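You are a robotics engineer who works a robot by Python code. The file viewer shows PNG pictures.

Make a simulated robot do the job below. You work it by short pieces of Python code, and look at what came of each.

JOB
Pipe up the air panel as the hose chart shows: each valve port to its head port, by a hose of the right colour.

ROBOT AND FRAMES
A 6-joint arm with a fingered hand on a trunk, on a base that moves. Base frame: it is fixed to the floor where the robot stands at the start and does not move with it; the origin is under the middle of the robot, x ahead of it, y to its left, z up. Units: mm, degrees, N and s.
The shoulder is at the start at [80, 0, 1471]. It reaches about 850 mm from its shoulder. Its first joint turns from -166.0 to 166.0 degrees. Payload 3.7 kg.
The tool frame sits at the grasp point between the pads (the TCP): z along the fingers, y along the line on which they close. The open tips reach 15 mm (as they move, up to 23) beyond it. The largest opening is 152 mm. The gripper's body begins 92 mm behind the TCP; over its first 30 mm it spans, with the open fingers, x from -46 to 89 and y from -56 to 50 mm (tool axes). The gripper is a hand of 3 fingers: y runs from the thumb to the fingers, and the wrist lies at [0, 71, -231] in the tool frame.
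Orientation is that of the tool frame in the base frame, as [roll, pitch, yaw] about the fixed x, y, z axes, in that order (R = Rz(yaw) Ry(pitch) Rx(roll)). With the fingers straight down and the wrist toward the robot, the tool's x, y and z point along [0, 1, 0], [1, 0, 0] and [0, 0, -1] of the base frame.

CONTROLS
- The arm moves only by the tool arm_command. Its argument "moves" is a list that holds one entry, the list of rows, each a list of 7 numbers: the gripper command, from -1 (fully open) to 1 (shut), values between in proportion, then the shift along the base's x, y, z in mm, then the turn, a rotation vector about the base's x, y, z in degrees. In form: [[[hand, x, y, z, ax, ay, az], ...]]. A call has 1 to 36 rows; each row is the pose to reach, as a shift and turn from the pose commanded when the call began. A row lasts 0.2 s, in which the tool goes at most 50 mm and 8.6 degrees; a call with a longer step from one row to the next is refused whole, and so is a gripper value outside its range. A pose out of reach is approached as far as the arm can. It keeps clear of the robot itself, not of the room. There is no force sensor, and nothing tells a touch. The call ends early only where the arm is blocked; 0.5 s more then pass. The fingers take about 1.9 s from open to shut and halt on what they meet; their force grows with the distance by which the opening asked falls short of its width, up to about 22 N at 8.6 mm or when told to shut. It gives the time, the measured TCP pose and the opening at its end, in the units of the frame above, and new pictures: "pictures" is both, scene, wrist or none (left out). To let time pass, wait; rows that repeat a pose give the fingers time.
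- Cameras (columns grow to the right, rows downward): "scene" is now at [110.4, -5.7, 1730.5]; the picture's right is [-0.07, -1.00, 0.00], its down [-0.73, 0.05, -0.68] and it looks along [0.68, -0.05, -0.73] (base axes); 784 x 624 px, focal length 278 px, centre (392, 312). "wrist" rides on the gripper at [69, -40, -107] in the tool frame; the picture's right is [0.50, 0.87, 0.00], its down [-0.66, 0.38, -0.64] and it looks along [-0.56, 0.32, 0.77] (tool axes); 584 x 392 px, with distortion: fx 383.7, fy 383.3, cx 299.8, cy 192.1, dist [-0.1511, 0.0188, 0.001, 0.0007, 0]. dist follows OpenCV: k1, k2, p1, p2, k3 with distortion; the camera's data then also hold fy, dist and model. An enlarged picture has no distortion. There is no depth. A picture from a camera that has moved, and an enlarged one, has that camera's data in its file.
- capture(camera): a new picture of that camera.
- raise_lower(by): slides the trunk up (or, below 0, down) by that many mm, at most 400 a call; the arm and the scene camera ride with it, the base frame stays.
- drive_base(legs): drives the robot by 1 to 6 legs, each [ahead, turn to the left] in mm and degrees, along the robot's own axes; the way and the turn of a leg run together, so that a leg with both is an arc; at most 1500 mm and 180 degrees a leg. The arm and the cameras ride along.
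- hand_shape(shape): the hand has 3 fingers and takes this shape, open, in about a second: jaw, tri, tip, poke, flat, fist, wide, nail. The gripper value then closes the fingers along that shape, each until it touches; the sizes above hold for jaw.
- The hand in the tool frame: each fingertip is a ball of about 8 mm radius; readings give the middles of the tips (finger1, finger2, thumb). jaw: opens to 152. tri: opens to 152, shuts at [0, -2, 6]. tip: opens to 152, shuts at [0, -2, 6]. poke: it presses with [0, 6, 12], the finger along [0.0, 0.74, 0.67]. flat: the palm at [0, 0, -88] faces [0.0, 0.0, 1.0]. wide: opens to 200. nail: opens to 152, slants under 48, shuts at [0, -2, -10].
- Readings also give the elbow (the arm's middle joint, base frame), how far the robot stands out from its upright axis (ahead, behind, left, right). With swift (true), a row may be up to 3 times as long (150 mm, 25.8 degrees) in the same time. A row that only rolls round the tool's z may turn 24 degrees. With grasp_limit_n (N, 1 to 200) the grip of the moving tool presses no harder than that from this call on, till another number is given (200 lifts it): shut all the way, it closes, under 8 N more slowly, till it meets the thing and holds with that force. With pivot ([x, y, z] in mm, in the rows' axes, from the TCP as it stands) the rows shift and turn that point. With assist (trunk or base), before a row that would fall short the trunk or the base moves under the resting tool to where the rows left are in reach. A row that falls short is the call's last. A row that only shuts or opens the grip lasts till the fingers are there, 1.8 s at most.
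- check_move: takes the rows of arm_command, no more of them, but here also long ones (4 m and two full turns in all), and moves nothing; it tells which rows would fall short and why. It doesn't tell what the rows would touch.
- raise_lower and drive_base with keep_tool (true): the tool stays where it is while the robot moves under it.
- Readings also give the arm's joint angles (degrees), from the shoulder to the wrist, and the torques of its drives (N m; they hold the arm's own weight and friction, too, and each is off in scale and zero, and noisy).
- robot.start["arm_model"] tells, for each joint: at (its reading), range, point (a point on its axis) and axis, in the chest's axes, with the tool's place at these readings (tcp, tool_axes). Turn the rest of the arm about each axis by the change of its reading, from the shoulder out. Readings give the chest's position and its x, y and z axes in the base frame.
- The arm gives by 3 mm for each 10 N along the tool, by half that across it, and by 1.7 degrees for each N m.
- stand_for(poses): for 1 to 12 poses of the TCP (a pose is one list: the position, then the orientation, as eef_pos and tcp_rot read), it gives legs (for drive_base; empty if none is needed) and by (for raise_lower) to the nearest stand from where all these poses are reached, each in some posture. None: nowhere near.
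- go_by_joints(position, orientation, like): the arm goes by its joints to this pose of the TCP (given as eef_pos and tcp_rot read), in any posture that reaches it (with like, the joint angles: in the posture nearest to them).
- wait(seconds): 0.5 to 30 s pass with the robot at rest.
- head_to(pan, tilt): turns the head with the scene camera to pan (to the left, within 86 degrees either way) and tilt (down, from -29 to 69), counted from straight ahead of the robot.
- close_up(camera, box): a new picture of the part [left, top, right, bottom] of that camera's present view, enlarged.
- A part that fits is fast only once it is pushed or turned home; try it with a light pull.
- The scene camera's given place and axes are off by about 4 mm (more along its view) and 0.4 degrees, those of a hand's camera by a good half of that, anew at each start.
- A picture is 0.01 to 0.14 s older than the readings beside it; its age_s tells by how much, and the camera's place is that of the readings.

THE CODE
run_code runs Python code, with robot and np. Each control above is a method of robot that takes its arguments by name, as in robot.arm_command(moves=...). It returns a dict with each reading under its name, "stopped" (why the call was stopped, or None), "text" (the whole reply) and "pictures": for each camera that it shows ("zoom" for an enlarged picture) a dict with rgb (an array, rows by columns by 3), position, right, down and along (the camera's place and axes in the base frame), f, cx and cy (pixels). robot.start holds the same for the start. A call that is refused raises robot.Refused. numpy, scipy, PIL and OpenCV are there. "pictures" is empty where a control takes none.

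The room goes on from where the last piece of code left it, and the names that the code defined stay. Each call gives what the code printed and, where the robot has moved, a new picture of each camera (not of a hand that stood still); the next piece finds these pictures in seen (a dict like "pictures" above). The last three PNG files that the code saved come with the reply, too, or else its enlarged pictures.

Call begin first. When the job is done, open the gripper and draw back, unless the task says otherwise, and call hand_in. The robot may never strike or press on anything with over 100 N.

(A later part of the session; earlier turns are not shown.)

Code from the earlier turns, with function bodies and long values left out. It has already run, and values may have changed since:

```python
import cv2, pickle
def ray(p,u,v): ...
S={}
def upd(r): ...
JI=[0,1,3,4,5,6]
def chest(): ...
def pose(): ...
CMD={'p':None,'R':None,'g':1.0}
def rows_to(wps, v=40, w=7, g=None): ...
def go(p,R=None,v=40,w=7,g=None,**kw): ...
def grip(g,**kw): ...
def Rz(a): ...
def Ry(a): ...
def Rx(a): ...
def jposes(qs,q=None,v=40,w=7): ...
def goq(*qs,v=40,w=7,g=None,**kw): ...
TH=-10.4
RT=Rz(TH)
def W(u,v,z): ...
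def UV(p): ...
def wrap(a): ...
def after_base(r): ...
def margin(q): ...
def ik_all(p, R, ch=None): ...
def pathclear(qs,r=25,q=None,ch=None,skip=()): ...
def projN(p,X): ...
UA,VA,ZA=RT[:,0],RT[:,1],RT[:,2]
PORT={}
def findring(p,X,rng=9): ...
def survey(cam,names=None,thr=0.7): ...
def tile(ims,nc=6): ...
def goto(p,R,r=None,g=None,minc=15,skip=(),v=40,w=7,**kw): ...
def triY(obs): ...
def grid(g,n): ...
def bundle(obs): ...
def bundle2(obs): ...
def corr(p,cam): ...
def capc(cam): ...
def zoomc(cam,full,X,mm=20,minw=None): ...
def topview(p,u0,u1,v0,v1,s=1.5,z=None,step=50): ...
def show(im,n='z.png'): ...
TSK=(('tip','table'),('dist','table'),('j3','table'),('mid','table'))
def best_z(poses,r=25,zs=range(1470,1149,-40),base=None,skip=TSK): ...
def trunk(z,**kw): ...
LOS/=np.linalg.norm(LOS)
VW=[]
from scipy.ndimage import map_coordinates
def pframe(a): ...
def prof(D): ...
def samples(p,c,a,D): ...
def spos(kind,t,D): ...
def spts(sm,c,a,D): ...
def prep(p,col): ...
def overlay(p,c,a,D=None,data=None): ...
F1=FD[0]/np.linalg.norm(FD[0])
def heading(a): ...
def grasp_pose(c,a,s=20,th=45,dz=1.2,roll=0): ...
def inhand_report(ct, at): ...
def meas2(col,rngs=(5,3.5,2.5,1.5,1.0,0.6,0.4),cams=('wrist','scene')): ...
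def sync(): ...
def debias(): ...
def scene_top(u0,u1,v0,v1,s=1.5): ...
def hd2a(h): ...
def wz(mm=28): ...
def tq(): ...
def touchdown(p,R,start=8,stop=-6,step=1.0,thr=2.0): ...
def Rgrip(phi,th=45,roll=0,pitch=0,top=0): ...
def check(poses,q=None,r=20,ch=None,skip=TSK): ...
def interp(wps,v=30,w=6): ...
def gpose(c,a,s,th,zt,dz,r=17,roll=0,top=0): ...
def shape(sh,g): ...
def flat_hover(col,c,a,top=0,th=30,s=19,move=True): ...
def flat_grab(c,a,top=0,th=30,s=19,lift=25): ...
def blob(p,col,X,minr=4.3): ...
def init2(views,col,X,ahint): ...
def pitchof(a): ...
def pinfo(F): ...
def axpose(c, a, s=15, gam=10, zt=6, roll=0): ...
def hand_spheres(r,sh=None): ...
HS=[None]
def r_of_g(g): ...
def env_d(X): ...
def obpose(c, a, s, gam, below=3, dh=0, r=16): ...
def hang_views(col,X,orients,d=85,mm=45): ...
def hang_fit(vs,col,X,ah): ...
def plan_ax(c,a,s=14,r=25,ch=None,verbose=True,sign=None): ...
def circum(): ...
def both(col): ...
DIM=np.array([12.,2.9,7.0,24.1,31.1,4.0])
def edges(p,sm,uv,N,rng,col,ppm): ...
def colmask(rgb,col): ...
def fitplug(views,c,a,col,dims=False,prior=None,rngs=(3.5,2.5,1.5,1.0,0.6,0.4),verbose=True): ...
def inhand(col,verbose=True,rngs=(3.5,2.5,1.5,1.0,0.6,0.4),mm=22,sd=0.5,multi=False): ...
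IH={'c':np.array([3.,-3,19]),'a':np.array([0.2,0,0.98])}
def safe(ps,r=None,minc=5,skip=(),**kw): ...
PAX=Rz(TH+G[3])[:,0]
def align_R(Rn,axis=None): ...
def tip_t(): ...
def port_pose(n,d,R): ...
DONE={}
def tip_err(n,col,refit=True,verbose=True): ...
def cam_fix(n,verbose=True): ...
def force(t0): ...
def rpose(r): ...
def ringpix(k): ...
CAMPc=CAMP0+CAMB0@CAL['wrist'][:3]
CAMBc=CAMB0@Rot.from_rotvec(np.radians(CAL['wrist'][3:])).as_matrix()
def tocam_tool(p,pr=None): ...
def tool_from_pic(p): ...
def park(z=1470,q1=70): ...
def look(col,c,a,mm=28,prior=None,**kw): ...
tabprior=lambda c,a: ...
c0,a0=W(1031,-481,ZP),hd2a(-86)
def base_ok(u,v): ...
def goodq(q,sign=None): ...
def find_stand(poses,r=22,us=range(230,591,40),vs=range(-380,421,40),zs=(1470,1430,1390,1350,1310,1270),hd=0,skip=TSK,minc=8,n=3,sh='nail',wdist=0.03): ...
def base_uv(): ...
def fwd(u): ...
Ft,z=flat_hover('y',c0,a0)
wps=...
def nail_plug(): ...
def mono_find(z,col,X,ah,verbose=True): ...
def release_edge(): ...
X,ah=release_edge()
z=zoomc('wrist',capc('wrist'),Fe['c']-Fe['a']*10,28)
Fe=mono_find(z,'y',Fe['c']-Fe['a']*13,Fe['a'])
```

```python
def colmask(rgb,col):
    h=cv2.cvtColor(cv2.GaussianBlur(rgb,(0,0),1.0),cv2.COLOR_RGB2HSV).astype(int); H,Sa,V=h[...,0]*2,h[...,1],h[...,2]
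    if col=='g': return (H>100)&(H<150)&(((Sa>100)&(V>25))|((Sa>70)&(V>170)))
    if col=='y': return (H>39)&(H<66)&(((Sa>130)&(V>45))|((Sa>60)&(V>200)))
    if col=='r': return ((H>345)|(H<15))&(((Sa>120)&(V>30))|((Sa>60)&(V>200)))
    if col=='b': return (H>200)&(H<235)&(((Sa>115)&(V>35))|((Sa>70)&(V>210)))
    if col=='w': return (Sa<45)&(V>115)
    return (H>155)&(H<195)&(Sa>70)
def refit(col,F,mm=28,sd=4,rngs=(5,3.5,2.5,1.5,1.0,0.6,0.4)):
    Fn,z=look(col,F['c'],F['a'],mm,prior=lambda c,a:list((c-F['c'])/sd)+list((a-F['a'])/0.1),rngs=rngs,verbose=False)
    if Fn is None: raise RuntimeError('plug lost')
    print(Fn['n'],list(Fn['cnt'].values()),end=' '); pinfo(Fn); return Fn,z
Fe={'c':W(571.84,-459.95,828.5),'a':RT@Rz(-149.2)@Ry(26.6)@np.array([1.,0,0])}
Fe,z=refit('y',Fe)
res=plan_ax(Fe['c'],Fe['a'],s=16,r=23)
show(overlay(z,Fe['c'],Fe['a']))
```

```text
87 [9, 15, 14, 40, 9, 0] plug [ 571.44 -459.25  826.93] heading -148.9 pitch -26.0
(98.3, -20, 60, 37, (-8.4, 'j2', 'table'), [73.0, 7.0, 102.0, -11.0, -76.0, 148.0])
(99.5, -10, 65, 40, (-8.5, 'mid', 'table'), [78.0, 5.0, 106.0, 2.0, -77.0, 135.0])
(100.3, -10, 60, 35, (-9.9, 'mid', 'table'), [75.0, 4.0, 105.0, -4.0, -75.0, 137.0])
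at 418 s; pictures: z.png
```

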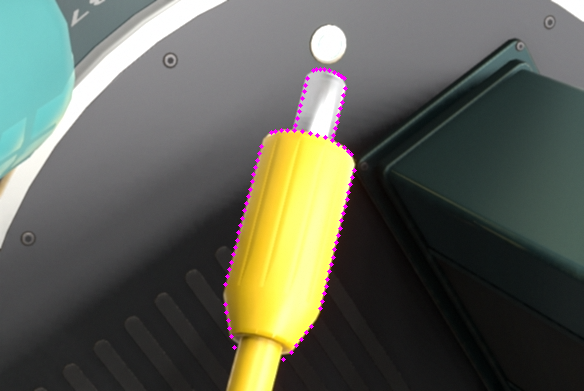

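```python
def plan_ax(c,a,s=16,r=22,ch=None,verbose=True,sign=None,maxmis=44,want=2):
    HS[0]='tri'; res=[]; h0=heading(a); X,rad,nm=hand_spheres(r)
    for dh in range(-40,41,5):
        for el in range(25,91,5):
            R=Rgrip(h0+dh,90-el); at=R.T@a; mis=np.degrees(np.arccos(at[2]))
            if mis>maxmis: continue
            lat=np.degrees(np.arcsin(abs(at@np.cross([0,0,1],F1))))
            for off in(0,3,5):
                p=c-a*s-R@(np.array([0,0,6.])-off*F1)
                cl=(env_d(X@R.T+p)['table']-rad).min()
                res.append([round(float(mis+0.6*lat+4*max(0,want-cl)+off*1.2),1),dh,el,round(mis),off,round(float(cl),1),p,R])
    res.sort(key=lambda x:x[0]); out=[]
    for x in res[:200]:
        qs=[q for q in ik_all(x[6],x[7],ch) if abs(q[0])<110 and q[5]<0 and margin(q)>4 and q[1]>-18 and (not sign or q[6]*sign>0)]
        if qs:
            out.append(x+[qs[0]])
            if len(out)>=3: break
    HS[0]=None
    if verbose:
        for x in out: print('cost,dh,el,mis,off,clear',x[:6],np.round(x[8][JI]))
    return out
res=plan_ax(Fe['c'],Fe['a'])
show(np.zeros((8,8,3),np.uint8))
```

```text
cost,dh,el,mis,off,clear [70.6, -15, 65, 40, 5, -2.1] [ 78.   6. 105.  -1. -77. 140.]
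cost,dh,el,mis,off,clear [71.7, -15, 65, 40, 3, -2.9] [ 78.   6. 105.  -1. -77. 140.]
cost,dh,el,mis,off,clear [73.0, -30, 65, 43, 5, 0.1] [ 76.   9. 101. -10. -78. 157.]
at 418 s; pictures: z.png
```

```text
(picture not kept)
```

```python
def edge_approach(col,Fe,x,s=16):
    p,R,off=x[6],x[7],x[4]; tgt=np.array([0,0,6.])-off*F1
    pre=p+R@F1*12-R[:,2]*32
    safe(rows_to([(pre+[0,0,25],R),(pre,R)],v=15,w=6),r=30,minc=0,g=0.45,quiet=True); debias()
    Fe,z=refit(col,Fe); pp,RR=tool_from_pic(z)
    d=Fe['c']-Fe['a']*s-(pp+RR@tgt); p=CMD['p']+d
    go(p+R@F1*3-R[:,2]*12,R,v=7,g=0.58,quiet=True); t0=np.array(S['joint torques'])
    go(p,R,v=4,quiet=True); print('F',force(t0))
    Fe,z=refit(col,Fe,rngs=(3.5,2.5,1.5,1.0,0.6,0.4)); pp,RR=tool_from_pic(z); d=Fe['c']-Fe['a']*s-(pp+RR@tgt); print('residual (tool)',RR.T@d)
    if 1.0<np.linalg.norm(d)<8: go(CMD['p']+d,R,v=3,quiet=True)
    IH['c'],IH['a']=tgt+RR.T@Fe['a']*s,RR.T@Fe['a']
    return Fe,z
def edge_close(col,lims=(5,12,22)):
    grip(1.0,grasp_limit_n=lims[0],quiet=True); grip(1.0,quiet=True); print(S['fingertips'],S['grip_width'])
    for lim in lims[1:]:
        if S['grip_width']<7: break
        grip(1.0,grasp_limit_n=lim,quiet=True); upd(robot.wait(seconds=1)); print(S['fingertips'],S['grip_width'])
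Fe,z=edge_approach('y',Fe,res[0]); im1=overlay(z,Fe['c'],Fe['a'])
edge_close('y',(5,))
Fh,zt=inhand('y',multi=True); show(tile([im1,overlay(zt,IH['c'],IH['a'])],2))
```

```text
87 [9, 14, 14, 40, 10, 0] plug [ 570.83 -458.57  825.7 ] heading -148.6 pitch -25.8
F [-4.02 -0.06  9.42]
85 [9, 12, 14, 40, 10, 0] plug [ 570.12 -457.99  826.41] heading -148.7 pitch -25.4
residual (tool) [-3.98 -1.74  3.11]
[[7.6, 5.3, 4.2], [-14.1, 8.8, 5.5], [-0.8, -12.4, 6.0]] 11.4
in hand tip [ 4.84  4.16 32.48] a [0.319, 0.153, 0.935] s 17.1 w 11.4 cc [-4.37  0.14] [7, 4, 0, 1, 4, 1]
at 425 s; pictures: scene, wrist, z.png
```

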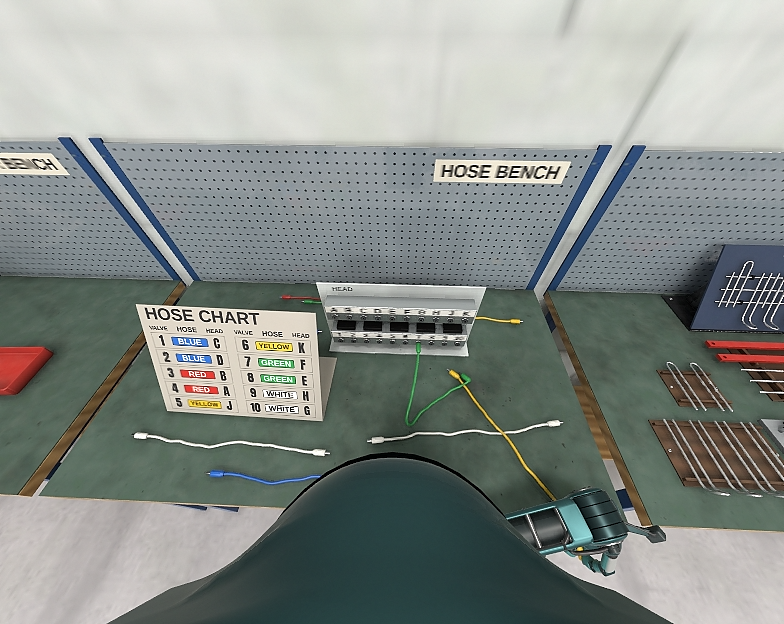

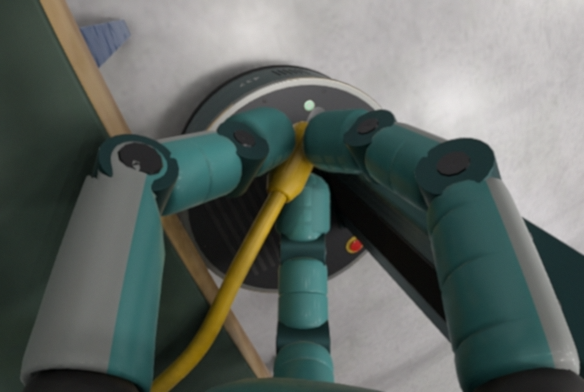

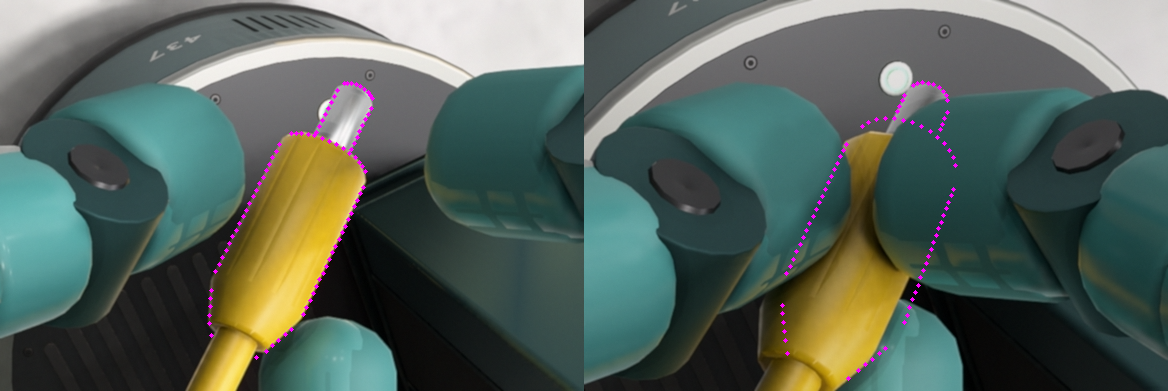

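```python
go(CMD['p']+[0,0,14]-UA*8,CMD['R'],v=5,quiet=True); ims=[wz(24)['rgb']]; print(S['fingertips'])
for lim in(10,16,22):
    grip(1.0,grasp_limit_n=lim,quiet=True); upd(robot.wait(seconds=2)); ims.append(wz(24)['rgb']); print(S['fingertips'],S['grip_width'])
    if S['grip_width']<8: break
show(tile(ims,2))
```

```text
[[7.6, 5.3, 4.2], [-14.1, 8.8, 5.5], [0.1, -12.8, 4.7]]
[[8.5, 4.2, 5.0], [-15.2, 8.0, 6.0], [-0.1, -12.1, 6.2]] 10.9
[[7.3, 4.0, 5.4], [-13.8, 8.0, 5.2], [0.1, -12.2, 5.1]] 12.2
[[6.9, 3.8, 4.1], [-13.9, 7.5, 4.9], [0.0, -10.6, 4.6]] 11.6
at 436 s; pictures: scene, wrist, z.png
```

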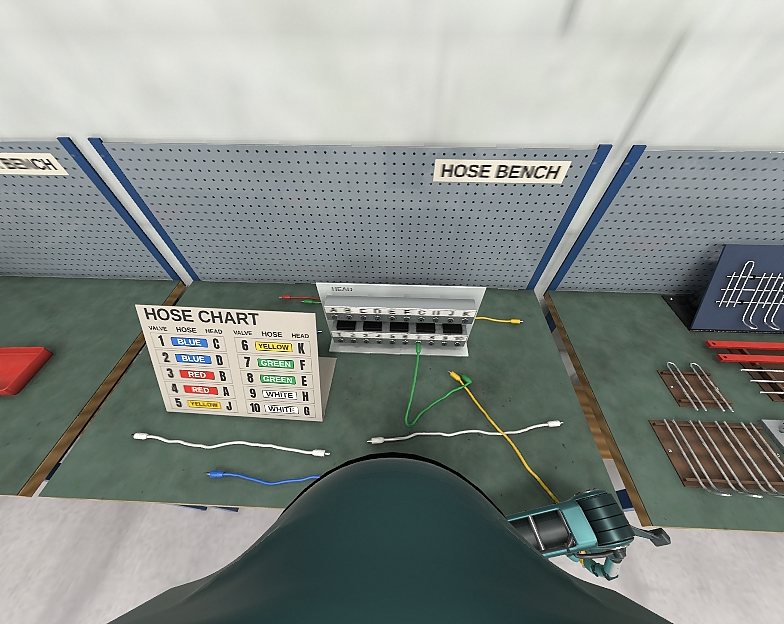

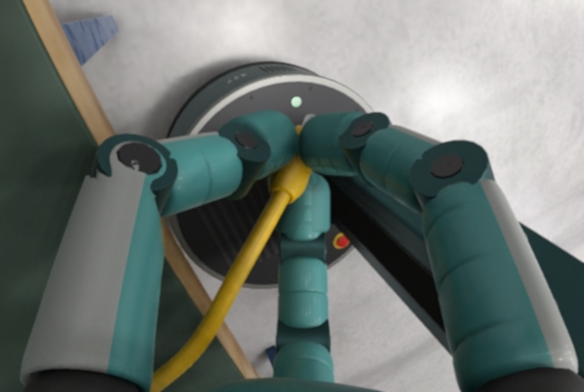

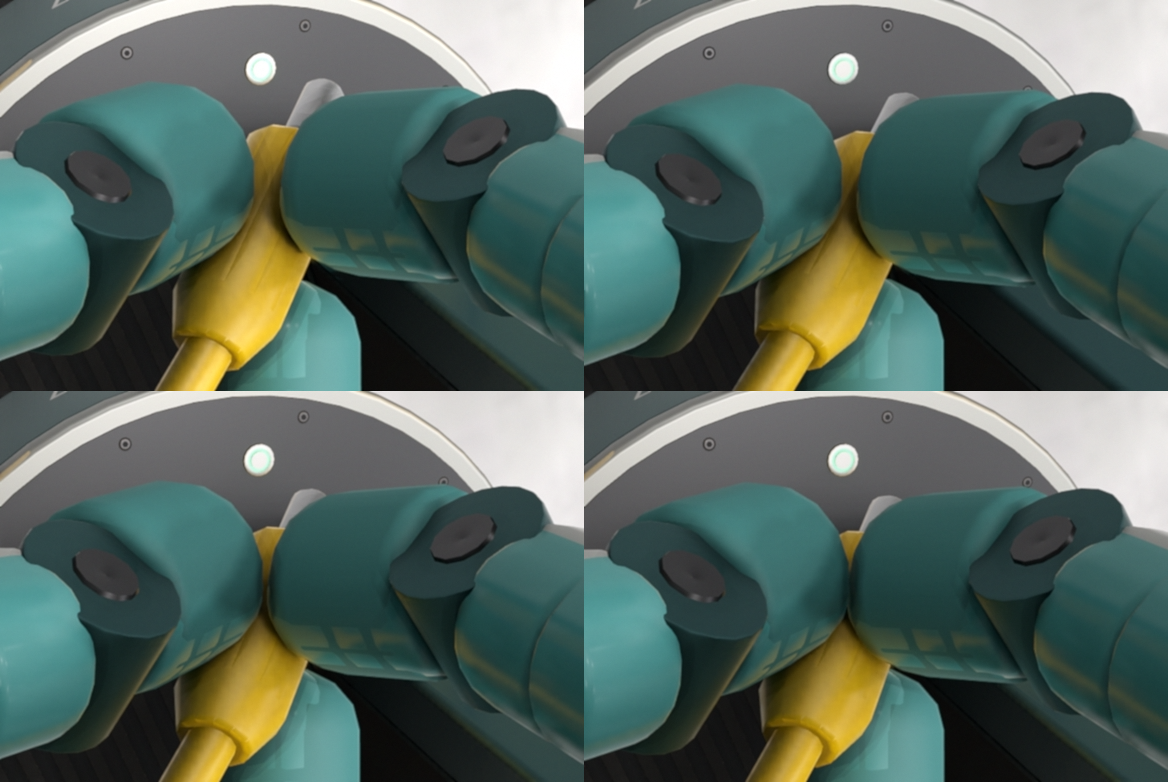

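```python
grip(1.0,grasp_limit_n=8,quiet=True)
go(CMD['p']-UA*35+VA*10-[0,0,25],CMD['R'],v=8,quiet=True)
pp,RR=pose(); X=pp+RR@[0,0,6]-[0,0,15]+UA*10
grip(0.1,quiet=True); upd(robot.wait(seconds=1))
R=CMD['R']; go(CMD['p']+R@F1*15-R[:,2]*45,R,v=10,quiet=True); debias()
z=zoomc('wrist',capc('wrist'),X,60); Fe=mono_find(z,'y',X,R[:,2]+0.3*R@F1)
Fe,z=refit('y',Fe)
res=plan_ax(Fe['c'],Fe['a'],s=16,r=24,want=6)
show(overlay(z,Fe['c'],Fe['a']))
```

```text
Traceback (most recent call last):
  File "code80", line 8, in <module>
    Fe,z=refit('y',Fe)
         ~~~~~^^^^^^^^
  File "code76", line 11, in refit
    Fn,z=look(col,F['c'],F['a'],mm,prior=lambda c,a:list((c-F['c'])/sd)+list((a-F['a'])/0.1),rngs=rngs,verbose=False)
                  ~^^^^^
TypeError: 'NoneType' object is not subscriptable
at 447 s; pictures: scene, wrist, 838_zoom.png
```

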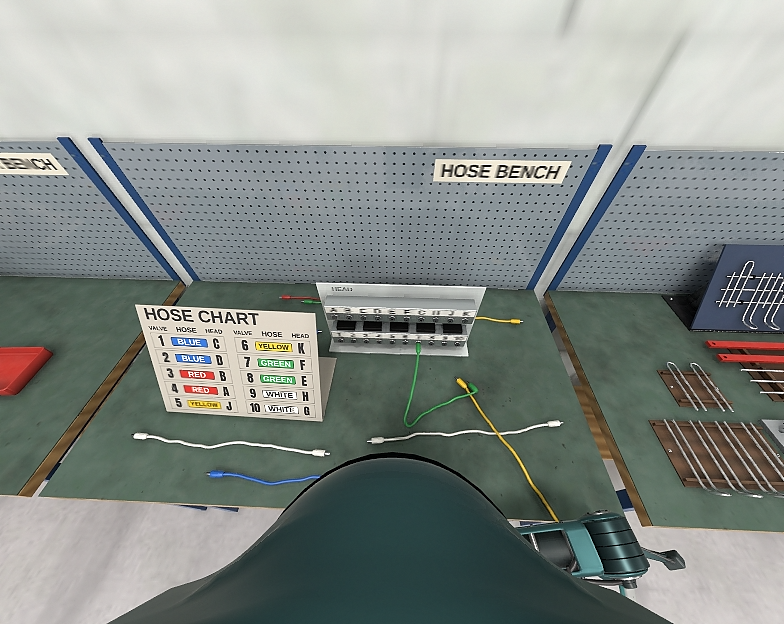

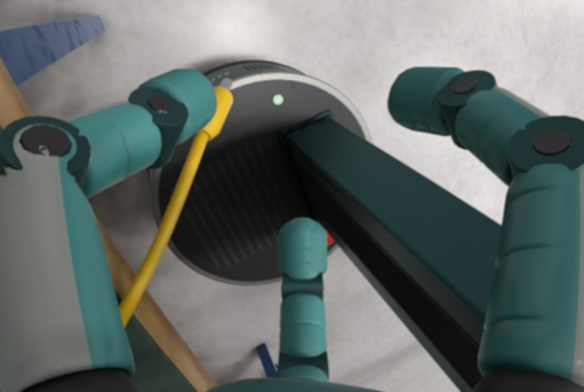

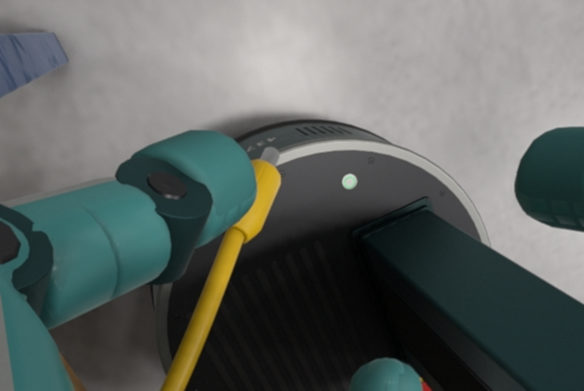

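```python
fw=capc('wrist'); o,d=ray(fw,218,112); X=o+d*230; print(UV(X))
R=Rgrip(-165,15)
safe(rows_to([(X-R@LOS*100,R)],v=15),r=45,minc=3,g=0.0,quiet=True); debias()
z=zoomc('wrist',capc('wrist'),X,60); Fe=mono_find(z,'y',X,hd2a(-150)-[0,0,1.5])
Fe,z=refit('y',Fe)
res=plan_ax(Fe['c'],Fe['a'],s=16,r=24,want=6)
show(overlay(z,Fe['c'],Fe['a']))
```

```text
[ 558.22 -436.72  767.49]
85 [9, 12, 14, 40, 10, 0] plug [ 555.96 -446.63  781.64] heading -151.9 pitch -46.5
56 [9, 14, 6, 20, 7, 0] plug [ 555.55 -446.02  780.91] heading -152.9 pitch -46.5
cost,dh,el,mis,off,clear [35.3, -15, 75, 29, 0, 6.4] [ 86.   4. 100.  11. -70. 138.]
cost,dh,el,mis,off,clear [36.6, -25, 70, 26, 0, 6.2] [ 81.   5.  98.  -3. -69. 153.]
cost,dh,el,mis,off,clear [37.0, -10, 75, 29, 3, 5.9] [ 88.   3. 100.  14. -72. 132.]
at 455 s; pictures: scene, wrist, z.png
```

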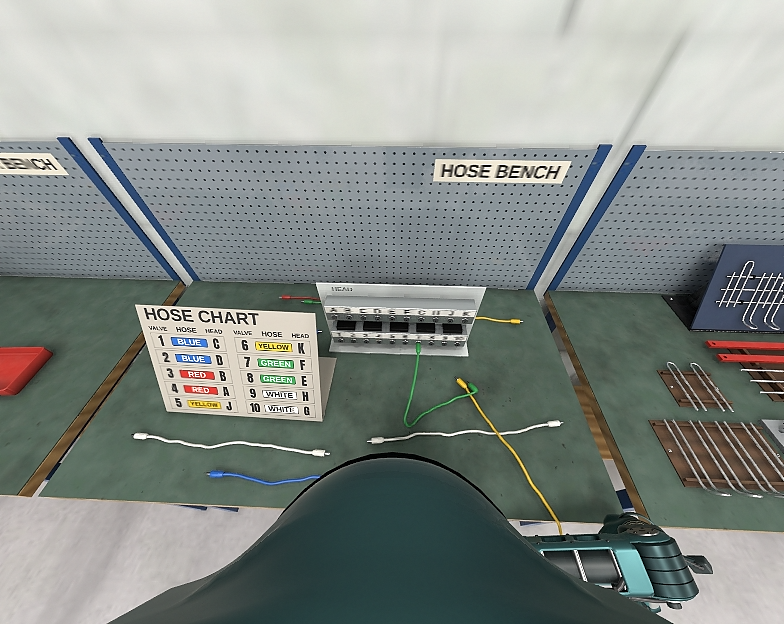

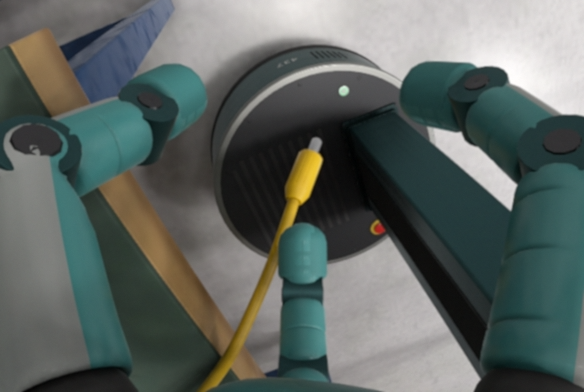

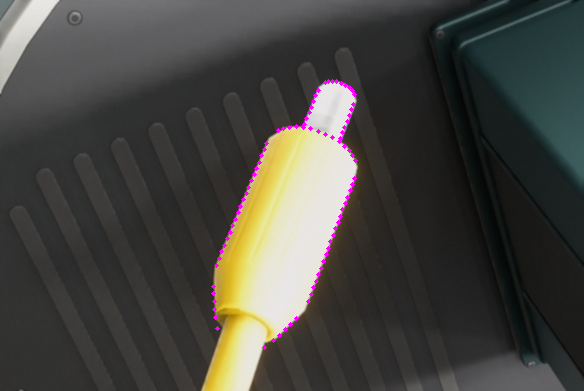

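```python
Fe,z=edge_approach('y',Fe,res[0]); ims=[overlay(z,Fe['c'],Fe['a'])]
edge_close('y',(5,)); ims.append(wz(24)['rgb'])
edge_close('y',(12,22))
Fh,zt=inhand('y',multi=True); ims.append(overlay(zt,IH['c'],IH['a'])); show(tile(ims,2))
```

```text
84 [9, 10, 14, 40, 10, 1] plug [ 553.84 -447.03  780.14] heading -153.8 pitch -47.6
F [-0.43  0.49  0.65]
77 [9, 12, 12, 34, 10, 0] plug [ 555.48 -448.02  781.39] heading -153.5 pitch -47.1
residual (tool) [ 1.23 -1.57 -0.78]
[[11.0, 6.2, 6.5], [-12.0, 7.6, 6.7], [-0.2, -13.4, 6.2]] 11.5
[[11.0, 6.2, 6.5], [-11.5, 7.4, 5.0], [-0.5, -12.8, 4.6]] 11.8
[[10.1, 6.0, 4.8], [-11.4, 6.3, 4.4], [0.3, -12.0, 5.0]] 11.9
in hand tip [ 5.57  0.24 30.49] a [0.242, 0.015, 0.97] s 14.6 w 11.9 cc [-0.73  0.23] [9, 7, 9, 4, 5, 1]
at 470 s; pictures: scene, wrist, z.png
```

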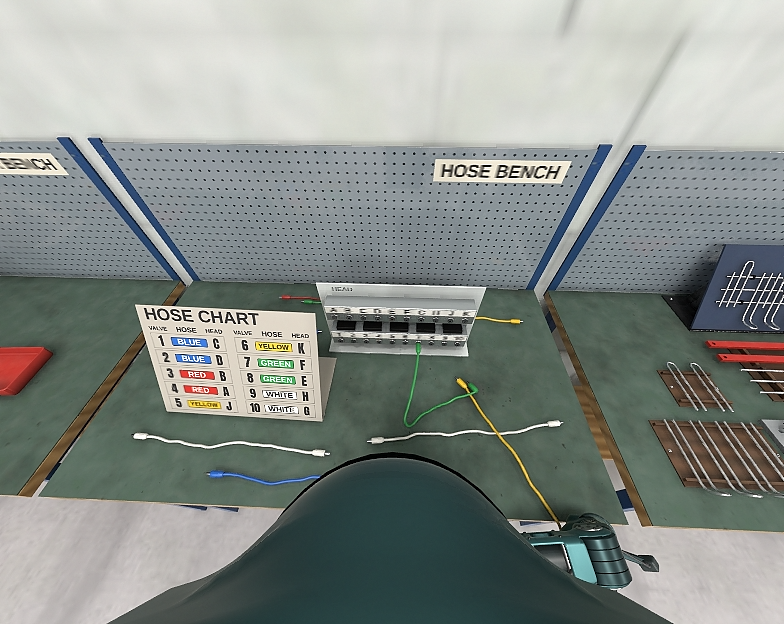

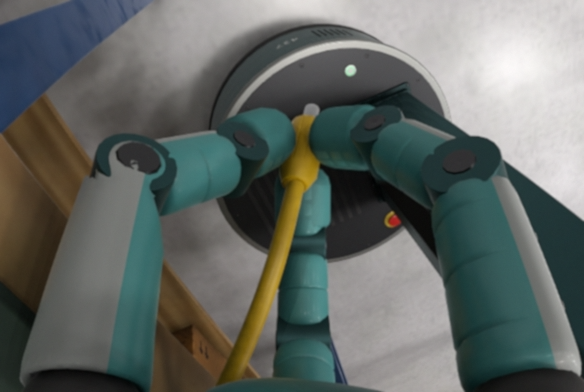

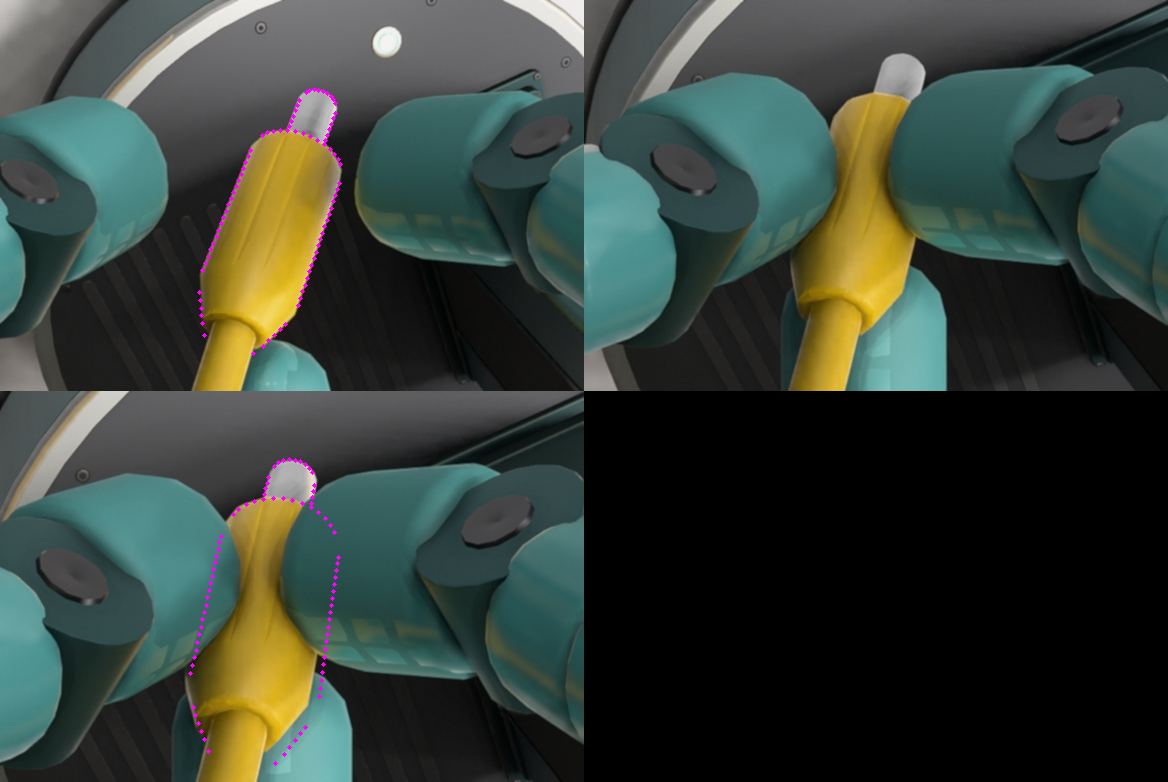

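```python
def carry_q(lat=-60,z=1330,ahead=540,th=85):
    c,C=chest(); p=np.array([c[0],c[1],0])+C@[ahead,lat,0]+[0,0,z]; (u,v),h=base_uv()
    qs=[q for q in ik_all(p,Rgrip(h,th)) if q[5]<0 and abs(q[0])<100]
    return qs[0] if qs else None
go(CMD['p']+[0,0,20]-UA*10,CMD['R'],v=10,quiet=True)
trunk(1470)
go(CMD['p']+[0,0,60],CMD['R'],v=20,quiet=True)
for a in(520,560,600):
    for th in(80,90): print(a,th,carry_q(ahead=a,th=th))
qc=carry_q(ahead=560,th=90,lat=-100); print(pathclear([qc],16)); ps=jposes([qc],v=30); print([np.round(UV(p)).tolist() for p,R in ps][::3])
```

```text
520 80 [  28.95   20.32    0.    145.32   61.77 -110.54   58.54]
520 90 [ 30.06  11.64   0.   144.3   60.87 -97.87  44.04]
560 80 [  25.07   23.43    0.    137.64   56.9  -107.25   54.99]
560 90 [ 25.91  15.7    0.   137.01  56.94 -94.67  42.21]
600 80 [  22.06   26.85    0.    129.48   53.19 -103.64   51.61]
600 90 [ 22.72  19.89   0.   129.17  54.03 -91.32  40.07]
(138.8, 'tip', 'plate')
[[576.0, -448.0, 1014.0], [639.0, -465.0, 1040.0], [709.0, -470.0, 1070.0], [778.0, -461.0, 1101.0], [846.0, -437.0, 1137.0], [911.0, -396.0, 1176.0], [964.0, -342.0, 1217.0], [1003.0, -279.0, 1257.0], [1026.0, -208.0, 1296.0], [1033.0, -142.0, 1330.0]]
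at 475 s; pictures: scene, wrist
```

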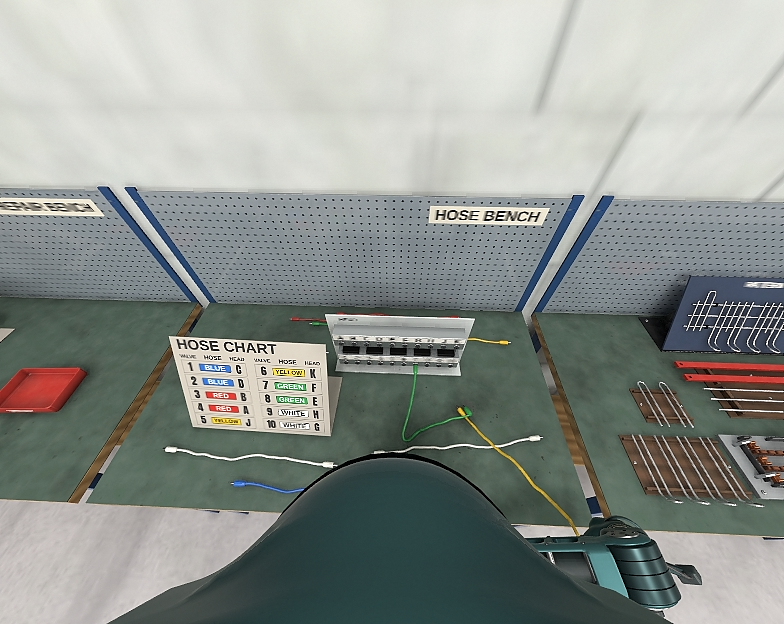

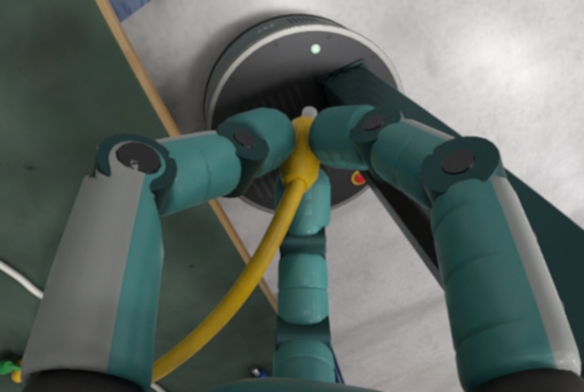

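```python
fwd(280)
qc=carry_q(ahead=560,th=90,lat=-100); goq(qc,v=25,w=6); debias()
s1=zoomc('scene',capc('scene'),W(780,-200,950),260)
fwd(0); upd(robot.wait(seconds=2))
show(s1['rgb'][::2,::2])
```

```text
base uv [281.34 -67.12] hd 2.1 stop None chest z 1467.6 out [268.0, 268.0, 304.0, 481.0]
t 489.1 stop None pos [805.2, -295.5, 1329.2] rot [90.3, -59.9, 81.1] w 11.9 q [32.5, 17.9, 0.0, 133.0, 62.2, -96.4, 39.1]
base uv [ -3.85 -82.04] hd 2.4 stop None chest z 1468.1 out [578.0, 268.0, 304.0, 304.0]
at 494 s; pictures: scene, wrist, z.png
```

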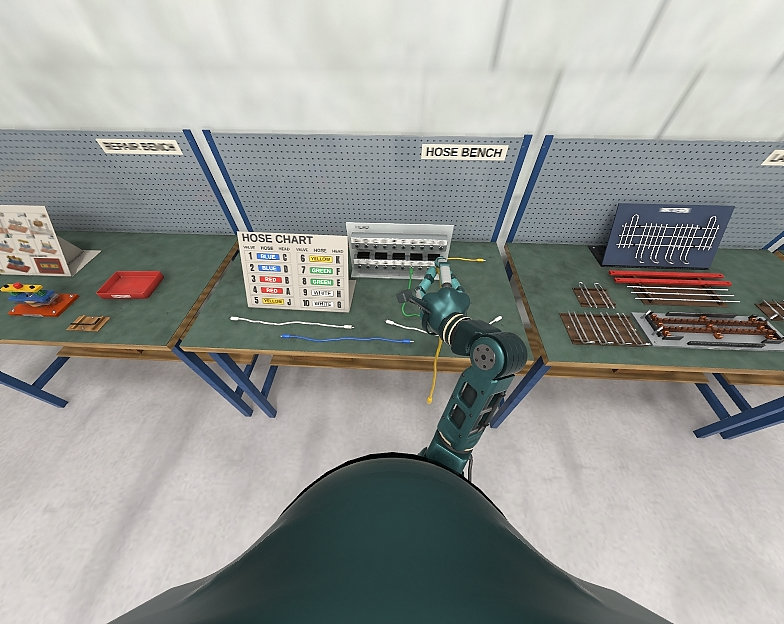

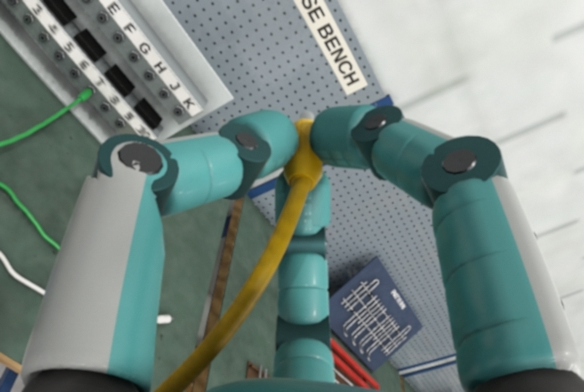

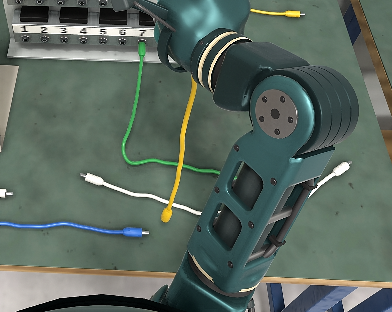

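```python
def tip_err(n,col,refit=True,verbose=True):
    zt=None
    if refit: Fh,zt=inhand(col,verbose=verbose,rngs=(1.5,1.0,0.6,0.4))
    full=capc('wrist'); pp,RR=tool_from_pic(full); obs=[]; fm=colmask(full['rgb'],'f')&(full['rgb'].max(2)>45)
    for k in sorted(PORT,key=lambda k:np.linalg.norm(PORT[k]-PORT[n]))[:14]:
        if k in DONE: continue
        X=PORT[k]; u=projN(full,[X])[0]
        if not(10<u[0]<574 and 8<u[1]<382): continue
        if fm[int(u[1])-4:int(u[1])+5,int(u[0])-4:int(u[0])+5].mean()>0.7: continue
        z=zoomc('wrist',full,X,14); Y,sc,im=findring(z,X,5)
        if sc>0.72:
            B=np.c_[z['right'],z['down'],z['along']]; d=RR@CAMBc@B.T@(Y-z['position']); obs.append((k,d/np.linalg.norm(d)))
    o=np.array(full['position']); o0=(o+pose()[0]+RR@CAMPc)/2
    A=np.eye(3)/0.8**2; b=A@o0
    for k,d in obs:
        M=(np.eye(3)-np.outer(d,d))/(0.06 if k==n else 0.15)**2; A=A+M; b=b+M@PORT[k]
    oc=np.linalg.solve(A,b); e=oc+RR@(tip_t()-CAMPc)-PORT[n]; a=RR@IH['a']
    if verbose: print('rings',[k for k,d in obs],'tip - port',UV(e),'heading %.1f pitch %.1f'%(heading(a),pitchof(a)))
    return e,zt,[k for k,d in obs]
def trail_in(lane,z=1020,ub=387,cz=1390):
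    trunk(cz); (u,v),h=base_uv()
    safe(rows_to([(W(u+560,lane-(ub-u)*np.tan(np.radians(h)),z),Rgrip(0,88))],v=25,w=6),quiet=True); upd(robot.wait(seconds=2))
    fwd(ub)
def line_up(n,col,d=20,Rn=None,via=True):
    Rn=Rgrip(0,90) if Rn is None else Rn
    inhand(col,multi=True); Ri=align_R(Rn)
    wps=([(port_pose(n,d+35,Ri)+[0,0,35],Ri)] if via else [])+[(port_pose(n,d,Ri),Ri)]
    safe(rows_to(wps,v=15,w=5),minc=1,quiet=True); debias()
    e,zt,ks=tip_err(n,col); return e,zt
trail_in(-42)
e,zt=line_up('b6','y'); show(overlay(zt,IH['c'],IH['a']))
```

```text
base uv [383.12 -62.16] hd 2.5 stop None chest z 1390.1 out [581.0, 268.0, 304.0, 304.0]
in hand tip [ 0.23  1.25 33.02] a [0.045, 0.026, 0.999] s 15.6 w 12.2 cc [-0.68  1.17] [9, 2, 0, 0, 8, 2]
in hand tip [-0.85  2.53 33.73] a [-0.001, 0.057, 0.998] s 16.3 w 12.2 cc [-0.68  1.17] [3, 0, 4, 0, 6, 2]
rings ['b6', 'b5', 'b8', 'b9', 'G', 'H', 'b10'] tip - port [-19.23  -2.22   0.19] heading -2.9 pitch -1.5
at 509 s; pictures: scene, wrist, z.png
```

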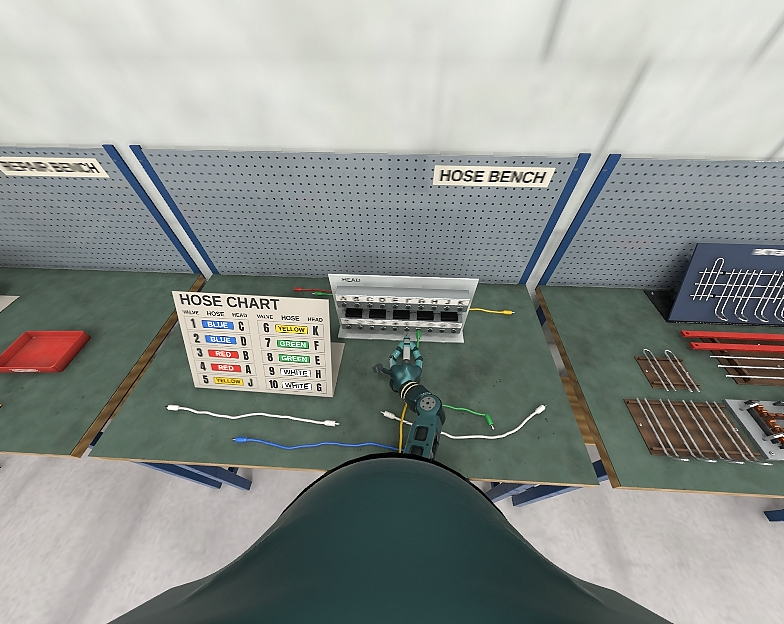

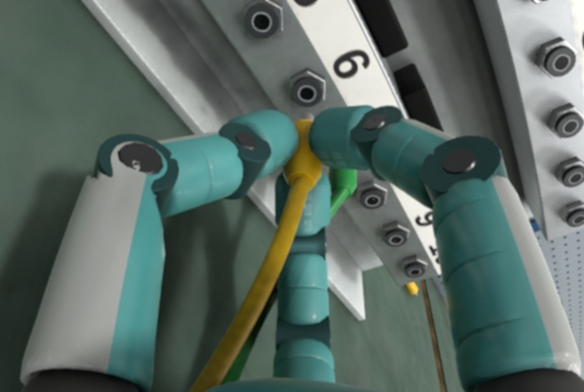

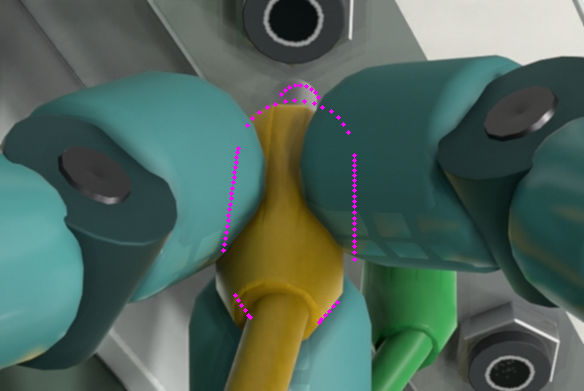

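```python
def spos(kind,t,D): return t
def samples(p,c,a,D):
    a,e1,e2=pframe(a); C=np.array(p['position']); al=np.linspace(0,2*np.pi,90,endpoint=False); ring=np.cos(al)[:,None]*e1+np.sin(al)[:,None]*e2
    ppm=p['f']/((c-C)@p['along'])
    def hull(L):
        SR=np.array([(s,r,x) for s,r in L for x in al]); uv=projN(p,np.vstack([c+a*s+ring*r for s,r in L])); idx=cv2.convexHull(uv.astype(np.float32),returnPoints=False)[:,0]
        return SR[idx],uv[idx]
    def walk(SR,uv,step):
        seg=np.roll(uv,-1,0)-uv; L=np.linalg.norm(seg,axis=1); cum=np.r_[0,np.cumsum(L)]; cen=uv.mean(0); o=[]
        for d in np.arange(0,cum[-1],step*ppm):
            i=np.searchsorted(cum,d,side='right')-1; t=(d-cum[i])/L[i]; A,B=SR[i],SR[(i+1)%len(SR)].copy(); B[2]=A[2]+(B[2]-A[2]+np.pi)%(2*np.pi)-np.pi
            n=np.array([seg[i,1],-seg[i,0]])/L[i]; u=uv[i]+seg[i]*t
            o.append((A+(B-A)*t,u,n if n@(u-cen)>0 else -n))
        return o
    Sb,ub=hull([(0,D[2]-0.6),(-0.6,D[2]),(-D[3],D[2]),(-D[4],D[5])]); Ss,us=hull([(D[0],D[1]-0.5),(D[0]-0.5,D[1]),(0,D[1])]); _,uh=hull([(-D[4],3.2),(-D[4]-15,3.4)])
    hb,hs,hh=[u.astype(np.float32) for u in(ub,us,uh)]; T=lambda h,u:cv2.pointPolygonTest(h,(float(u[0]),float(u[1])),True)
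    out=[];UVs=[];N=[]; front=(C-c)@a>0
    for x,u,n in walk(Sb,ub,1.0):
        kind='frontrim' if x[0]>-0.7 else 'body' if x[0]>-D[3]+0.05 else 'taper' if x[0]>-D[4]+0.05 else 'rearrim'
        if kind=='frontrim' and front and T(hs,u)>-2: continue
        if kind in('rearrim','taper') and T(hh,u)>-0.5*ppm: continue
        out.append((kind,(x[0],x[1]),x[2]));UVs.append(u);N.append(n)
    for x,u,n in walk(Ss,us,0.7):
        if T(hb,u)>-0.3*ppm: continue
        out.append(('tiprim' if x[0]>D[0]-0.55 else 'stub',(x[0],x[1]),x[2]));UVs.append(u);N.append(n)
    w=C-(c-a*D[4])
    if w@a<-0.5*np.linalg.norm(w):
        b=np.arctan2(w@e2,w@e1); u0=projN(p,[c-a*D[4]])[0]
        for d in np.linspace(-1.1,1.1,9):
            X=c-a*D[4]+D[5]*(np.cos(b+d)*e1+np.sin(b+d)*e2); tg=np.cross(a,X-c); u,u2=projN(p,[X,X+tg*0.01]); n=np.array([u2[1]-u[1],u[0]-u2[0]]); n/=np.linalg.norm(n)
            out.append(('rearin',(-D[4],D[5]),b+d));UVs.append(u);N.append(n if n@(u-u0)>0 else -n)
    return out,np.array(UVs),np.array(N)
def edges(p,sm,uv,N,rng,col,ppm):
    H,Wd=p['rgb'].shape[:2]; ts=np.arange(-rng-6,rng+6.01,0.5); XY=uv[:,None]+N[:,None]*ts[None,:,None]
    co=[XY[...,1],XY[...,0]]; lab=np.stack([map_coordinates(p['lab'][...,k],co,order=1,mode='nearest') for k in range(3)],-1)
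    cm=map_coordinates(p['cm'].astype(float),co,order=0,mode='nearest'); fm=map_coordinates(p['fm'].astype(float),co,order=0,mode='nearest'); E=[];ok=[];one=[]
    tt=ts[2:-2]; idx=np.arange(2,len(ts)-2); ins=np.clip(idx-8,0,len(ts)-1); outs=np.clip(idx+9,0,len(ts)-1)
    for k,(kind,t_,_) in enumerate(sm):
        metal=kind in('stub','tiprim'); wl=0.6 if metal else 1.0 if col=='w' or kind=='rearin' else 0.35
        d=(lab[k,4:]-lab[k,:-4])*[wl,1,1]; g=np.linalg.norm(d,axis=1)
        if metal: good=(fm[k,ins]<0.5)&(np.hypot(lab[k,ins,1],lab[k,ins,2])<9)&(fm[k,outs]<0.5)
        elif kind=='rearin': good=(cm[k,ins]>0.5)&(cm[k,outs]>0.5)&(rng<1.3*ppm)
        elif col=='w': good=(fm[k,ins]<0.5)&(lab[k,ins,0]>35)&(np.hypot(lab[k,ins,1],lab[k,ins,2])<12)
        else: good=(cm[k,ins]>0.5)&(cm[k,outs]<0.5)
        sc=g*good*np.exp(-0.5*(tt/(rng*0.9))**2)*(np.abs(tt)<=rng); j=np.argmax(sc)
        fine=sc[j]>1.2 and 0<j<len(g)-1 and 3<uv[k,0]<Wd-3 and 3<uv[k,1]<H-3
        t=0
        if fine:
            lo,hi=max(0,j-3),min(len(g),j+4); w=g[lo:hi]**3; t=(tt[lo:hi]*w).sum()/w.sum()
        o2=min(len(ts)-1,outs[j]+int(0.6*ppm*2))
        one.append(bool((fm[k,outs[j]]>0.5 or fm[k,o2]>0.5) and kind in('body','frontrim') and t_[0]>-23))
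        E.append(uv[k]+N[k]*t); ok.append(fine)
    return np.array(E),np.array(ok),np.array(one)
_fp=fitplug
def overlay(p,c,a,D=None,data=None):
    im=p['rgb'].copy(); sm,uv,N=samples(p,c,a,DIM if D is None else D)
    for u in uv: cv2.circle(im,(int(round(u[0])),int(round(u[1]))),1,(255,0,255),-1)
    return im
for k in range(2):
    Fh,zt=inhand('y',multi=(k==0),mm=18)
im1=overlay(zt,IH['c'],IH['a'])
for v in VW: v.pop('prep',None)
for v in VW:
    F=fitplug([v],W(948.2,-398.6,865.4),hd2a(-90.8),'g',dims=True,prior=lambda c,a:[(c[2]-865.6)/0.05,a[2]/0.005])
show(im1)
```

```text
in hand tip [-0.44  1.21 32.7 ] a [0.019, 0.014, 1.0] s 15.2 w 12.2 cc [-0.68  1.17] [11, 0, 6, 0, 6, 0]
in hand tip [-0.58  1.1  32.63] a [0.015, 0.014, 1.0] s 15.2 w 12.2 cc [-0.68  1.17] [12, 0, 6, 2, 7, 0]
fit inl 102 / 105 [10, 17, 17, 42, 16, 0] rms 0.1 [12.   2.9  7.  24.1 31.1  4. ]
fit inl 108 / 114 [10, 22, 16, 46, 14, 0] rms 0.1 [12.   2.9  7.  24.1 31.1  4. ]
fit inl 107 / 112 [8, 30, 9, 46, 14, 0] rms 0.09 [12.   2.9  7.  24.1 31.1  4. ]
fit inl 97 / 101 [12, 7, 19, 36, 16, 0] rms 0.1 [12.   2.9  7.  24.1 31.1  4. ]
at 517 s; pictures: z.png
```

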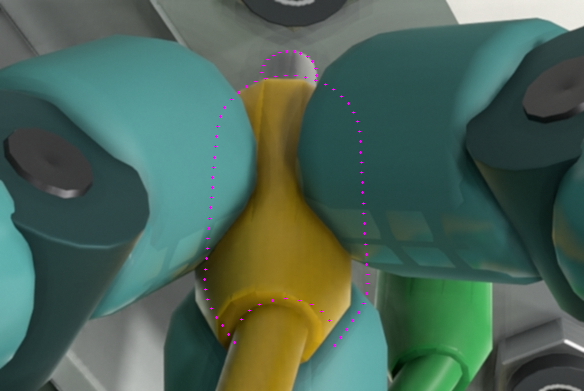

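```python
CR=np.array([0.866,-0.5]); CL=np.array([0.5,0.866])
def inhand(col,verbose=True,rngs=(3,2,1.2,0.8,0.5,0.4),mm=18,sd=0.5,multi=False):
    z=capc('wrist'); pp,RR=tool_from_pic(z); z=zoomc('wrist',z,pp+RR@(IH['c']-IH['a']*12),mm); zt=tocam_tool(z); cx,_,cz=circum()
    def pr(c,a):
        x=(c+a*(cz-c[2])/a[2])[:2]-cx; return [x@CR/sd,x@CL/3]
    inits=[(IH['c'],IH['a'])]
    if multi:
        for s in(12,17):
            for d in([0,0],[0.25,0.1],[0.2,-0.12],[0.08,0.2]):
                a=np.r_[d,1.]; a/=np.linalg.norm(a); inits.append((np.r_[cx,cz]+a*s,a))
    Fs=[fitplug([zt],c,a,col,prior=pr,rngs=rngs,verbose=False) for c,a in inits]; Fs=[F for F in Fs if F]
    if not Fs: return None,zt
    Fh=max(Fs,key=lambda F:F['n']+0.5*F['cnt']['taper'])
    IH['c'],IH['a']=Fh['c'],Fh['a']; c,a=Fh['c'],Fh['a']
    if verbose: print('in hand tip',c+12*a,'a',np.round(a,3).tolist(),'s %.1f'%((c[2]-cz)/a[2]),'w',S['grip_width'],'cc',cx,Fh['n'],list(Fh['cnt'].values()))
    return Fh,zt
for k in range(2):
    Fh,zt=inhand('y',multi=(k==0))
show(overlay(zt,IH['c'],IH['a']))
```

```text
in hand tip [-0.76  1.21 32.87] a [0.028, 0.046, 0.999] s 15.4 w 12.2 cc [-0.68  1.17] 41 [12, 0, 7, 4, 11, 0]
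in hand tip [-0.76  1.12 32.93] a [0.028, 0.047, 0.999] s 15.5 w 12.2 cc [-0.68  1.17] 36 [13, 0, 2, 3, 11, 0]
at 525 s; pictures: z.png
```

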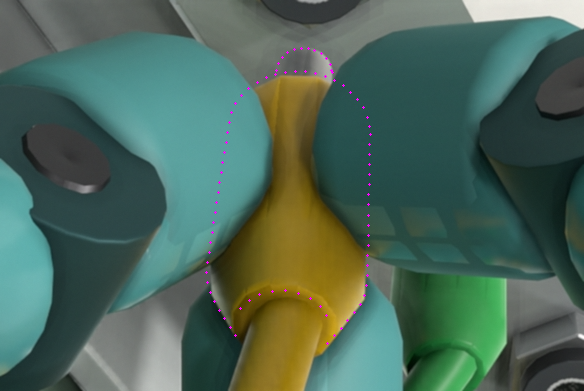

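```python
def reorient(n,Rn=None):
    R1=align_R(CMD['R']); go(CMD['p']+CMD['R']@tip_t()-R1@tip_t(),R1,quiet=True)
def aim(n,col):
    e,zt,ks=tip_err(n,col,refit=False,verbose=False)
    go(CMD['p']-e-PAX*11,CMD['R'],v=5,quiet=True)
    for i in range(2):
        e,zt,ks=tip_err(n,col,refit=False); lat=e-PAX*(e@PAX)
        if np.linalg.norm(lat)<0.5 or i==1: break
        go(CMD['p']-lat,CMD['R'],v=3,quiet=True)
    return CMD['p']-e
def push(n,col,pb,pull=True):
    R=CMD['R']; go(pb-PAX*6,R,v=3,quiet=True); go(pb-PAX*3,R,v=3,quiet=True); t0=np.array(S['joint torques']); log=[]
    for d in(0,3,6):
        go(pb+PAX*d,R,v=1.5,quiet=True); Fo=force(t0); log.append((d,round(Fo[0],1)))
        if Fo[0]<-9.5: break
    e,_,ks=tip_err(n,col,refit=False,verbose=False); print('entry',log,'tip',UV(e),'F',Fo)
    if e@PAX<2.5:
        im=wz(22)['rgb']; go(pb-PAX*11,R,v=3,quiet=True); print('NOT ENTERED'); return False,im
    log=[]
    for d in(10,13,16,19,22,25,28):
        go(pb+PAX*d,R,v=2,quiet=True); Fo=force(t0); log.append((d,round(Fo[0],1)))
        if d>=19 and Fo[0]<-19: break
    e,_,ks=tip_err(n,col,refit=False,verbose=False); print('push',log,'tip',UV(e)); dep=e@PAX
    if pull:
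        go(pb+PAX*7,R,v=3,quiet=True); Fo=force(t0); e2,_,ks=tip_err(n,col,refit=False,verbose=False); print('pull F',Fo,'tip',UV(e2))
    else: e2=e
    go(pb+PAX*12,R,v=3,quiet=True); im=wz(22)['rgb']
    return bool(e2@PAX>9.8),im
def let_go(n,col,up=True):
    DONE[n]=col; grip(0.6,quiet=True)
    go(CMD['p']-PAX*28+[0,0,3],CMD['R'],v=7,quiet=True); z=zoomc('wrist',capc('wrist'),PORT[n]-PAX*12,30)
    if up:
        go(CMD['p']-PAX*25+[0,0,60],CMD['R'],v=12,g=0.45,quiet=True); go(CMD['p']+[0,0,90],CMD['R'],v=25,quiet=True); debias()
    return overlay(z,PORT[n],PAX)
reorient('b6'); pb=aim('b6','y'); im0=wz(22)['rgb']
ok,im=push('b6','y',pb); print(ok)
ims=[im0,im]
if ok: ims.append(let_go('b6','y'))
show(tile(ims,2))
```

```text
rings ['b6', 'b5', 'b8', 'b9', 'G', 'b10'] tip - port [-11.49   0.95  -1.86] heading -0.1 pitch -0.1
rings ['b6', 'b5', 'b8', 'b9', 'b10'] tip - port [-11.52  -0.98  -0.86] heading -0.1 pitch -0.1
entry [(0, np.float64(-2.4)), (3, np.float64(1.2)), (6, np.float64(-5.2))] tip [ 2.71 -0.16  0.22] F [-5.15  1.52  0.38]
push [(10, np.float64(-11.0)), (13, np.float64(-12.3)), (16, np.float64(-16.9)), (19, np.float64(-15.7)), (22, np.float64(-19.6))] tip [12.85  0.49  0.11]
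pull F [ 5.81  0.84 -1.97] tip [11.22  0.35  1.28]
True
at 549 s; pictures: scene, wrist, z.png
```

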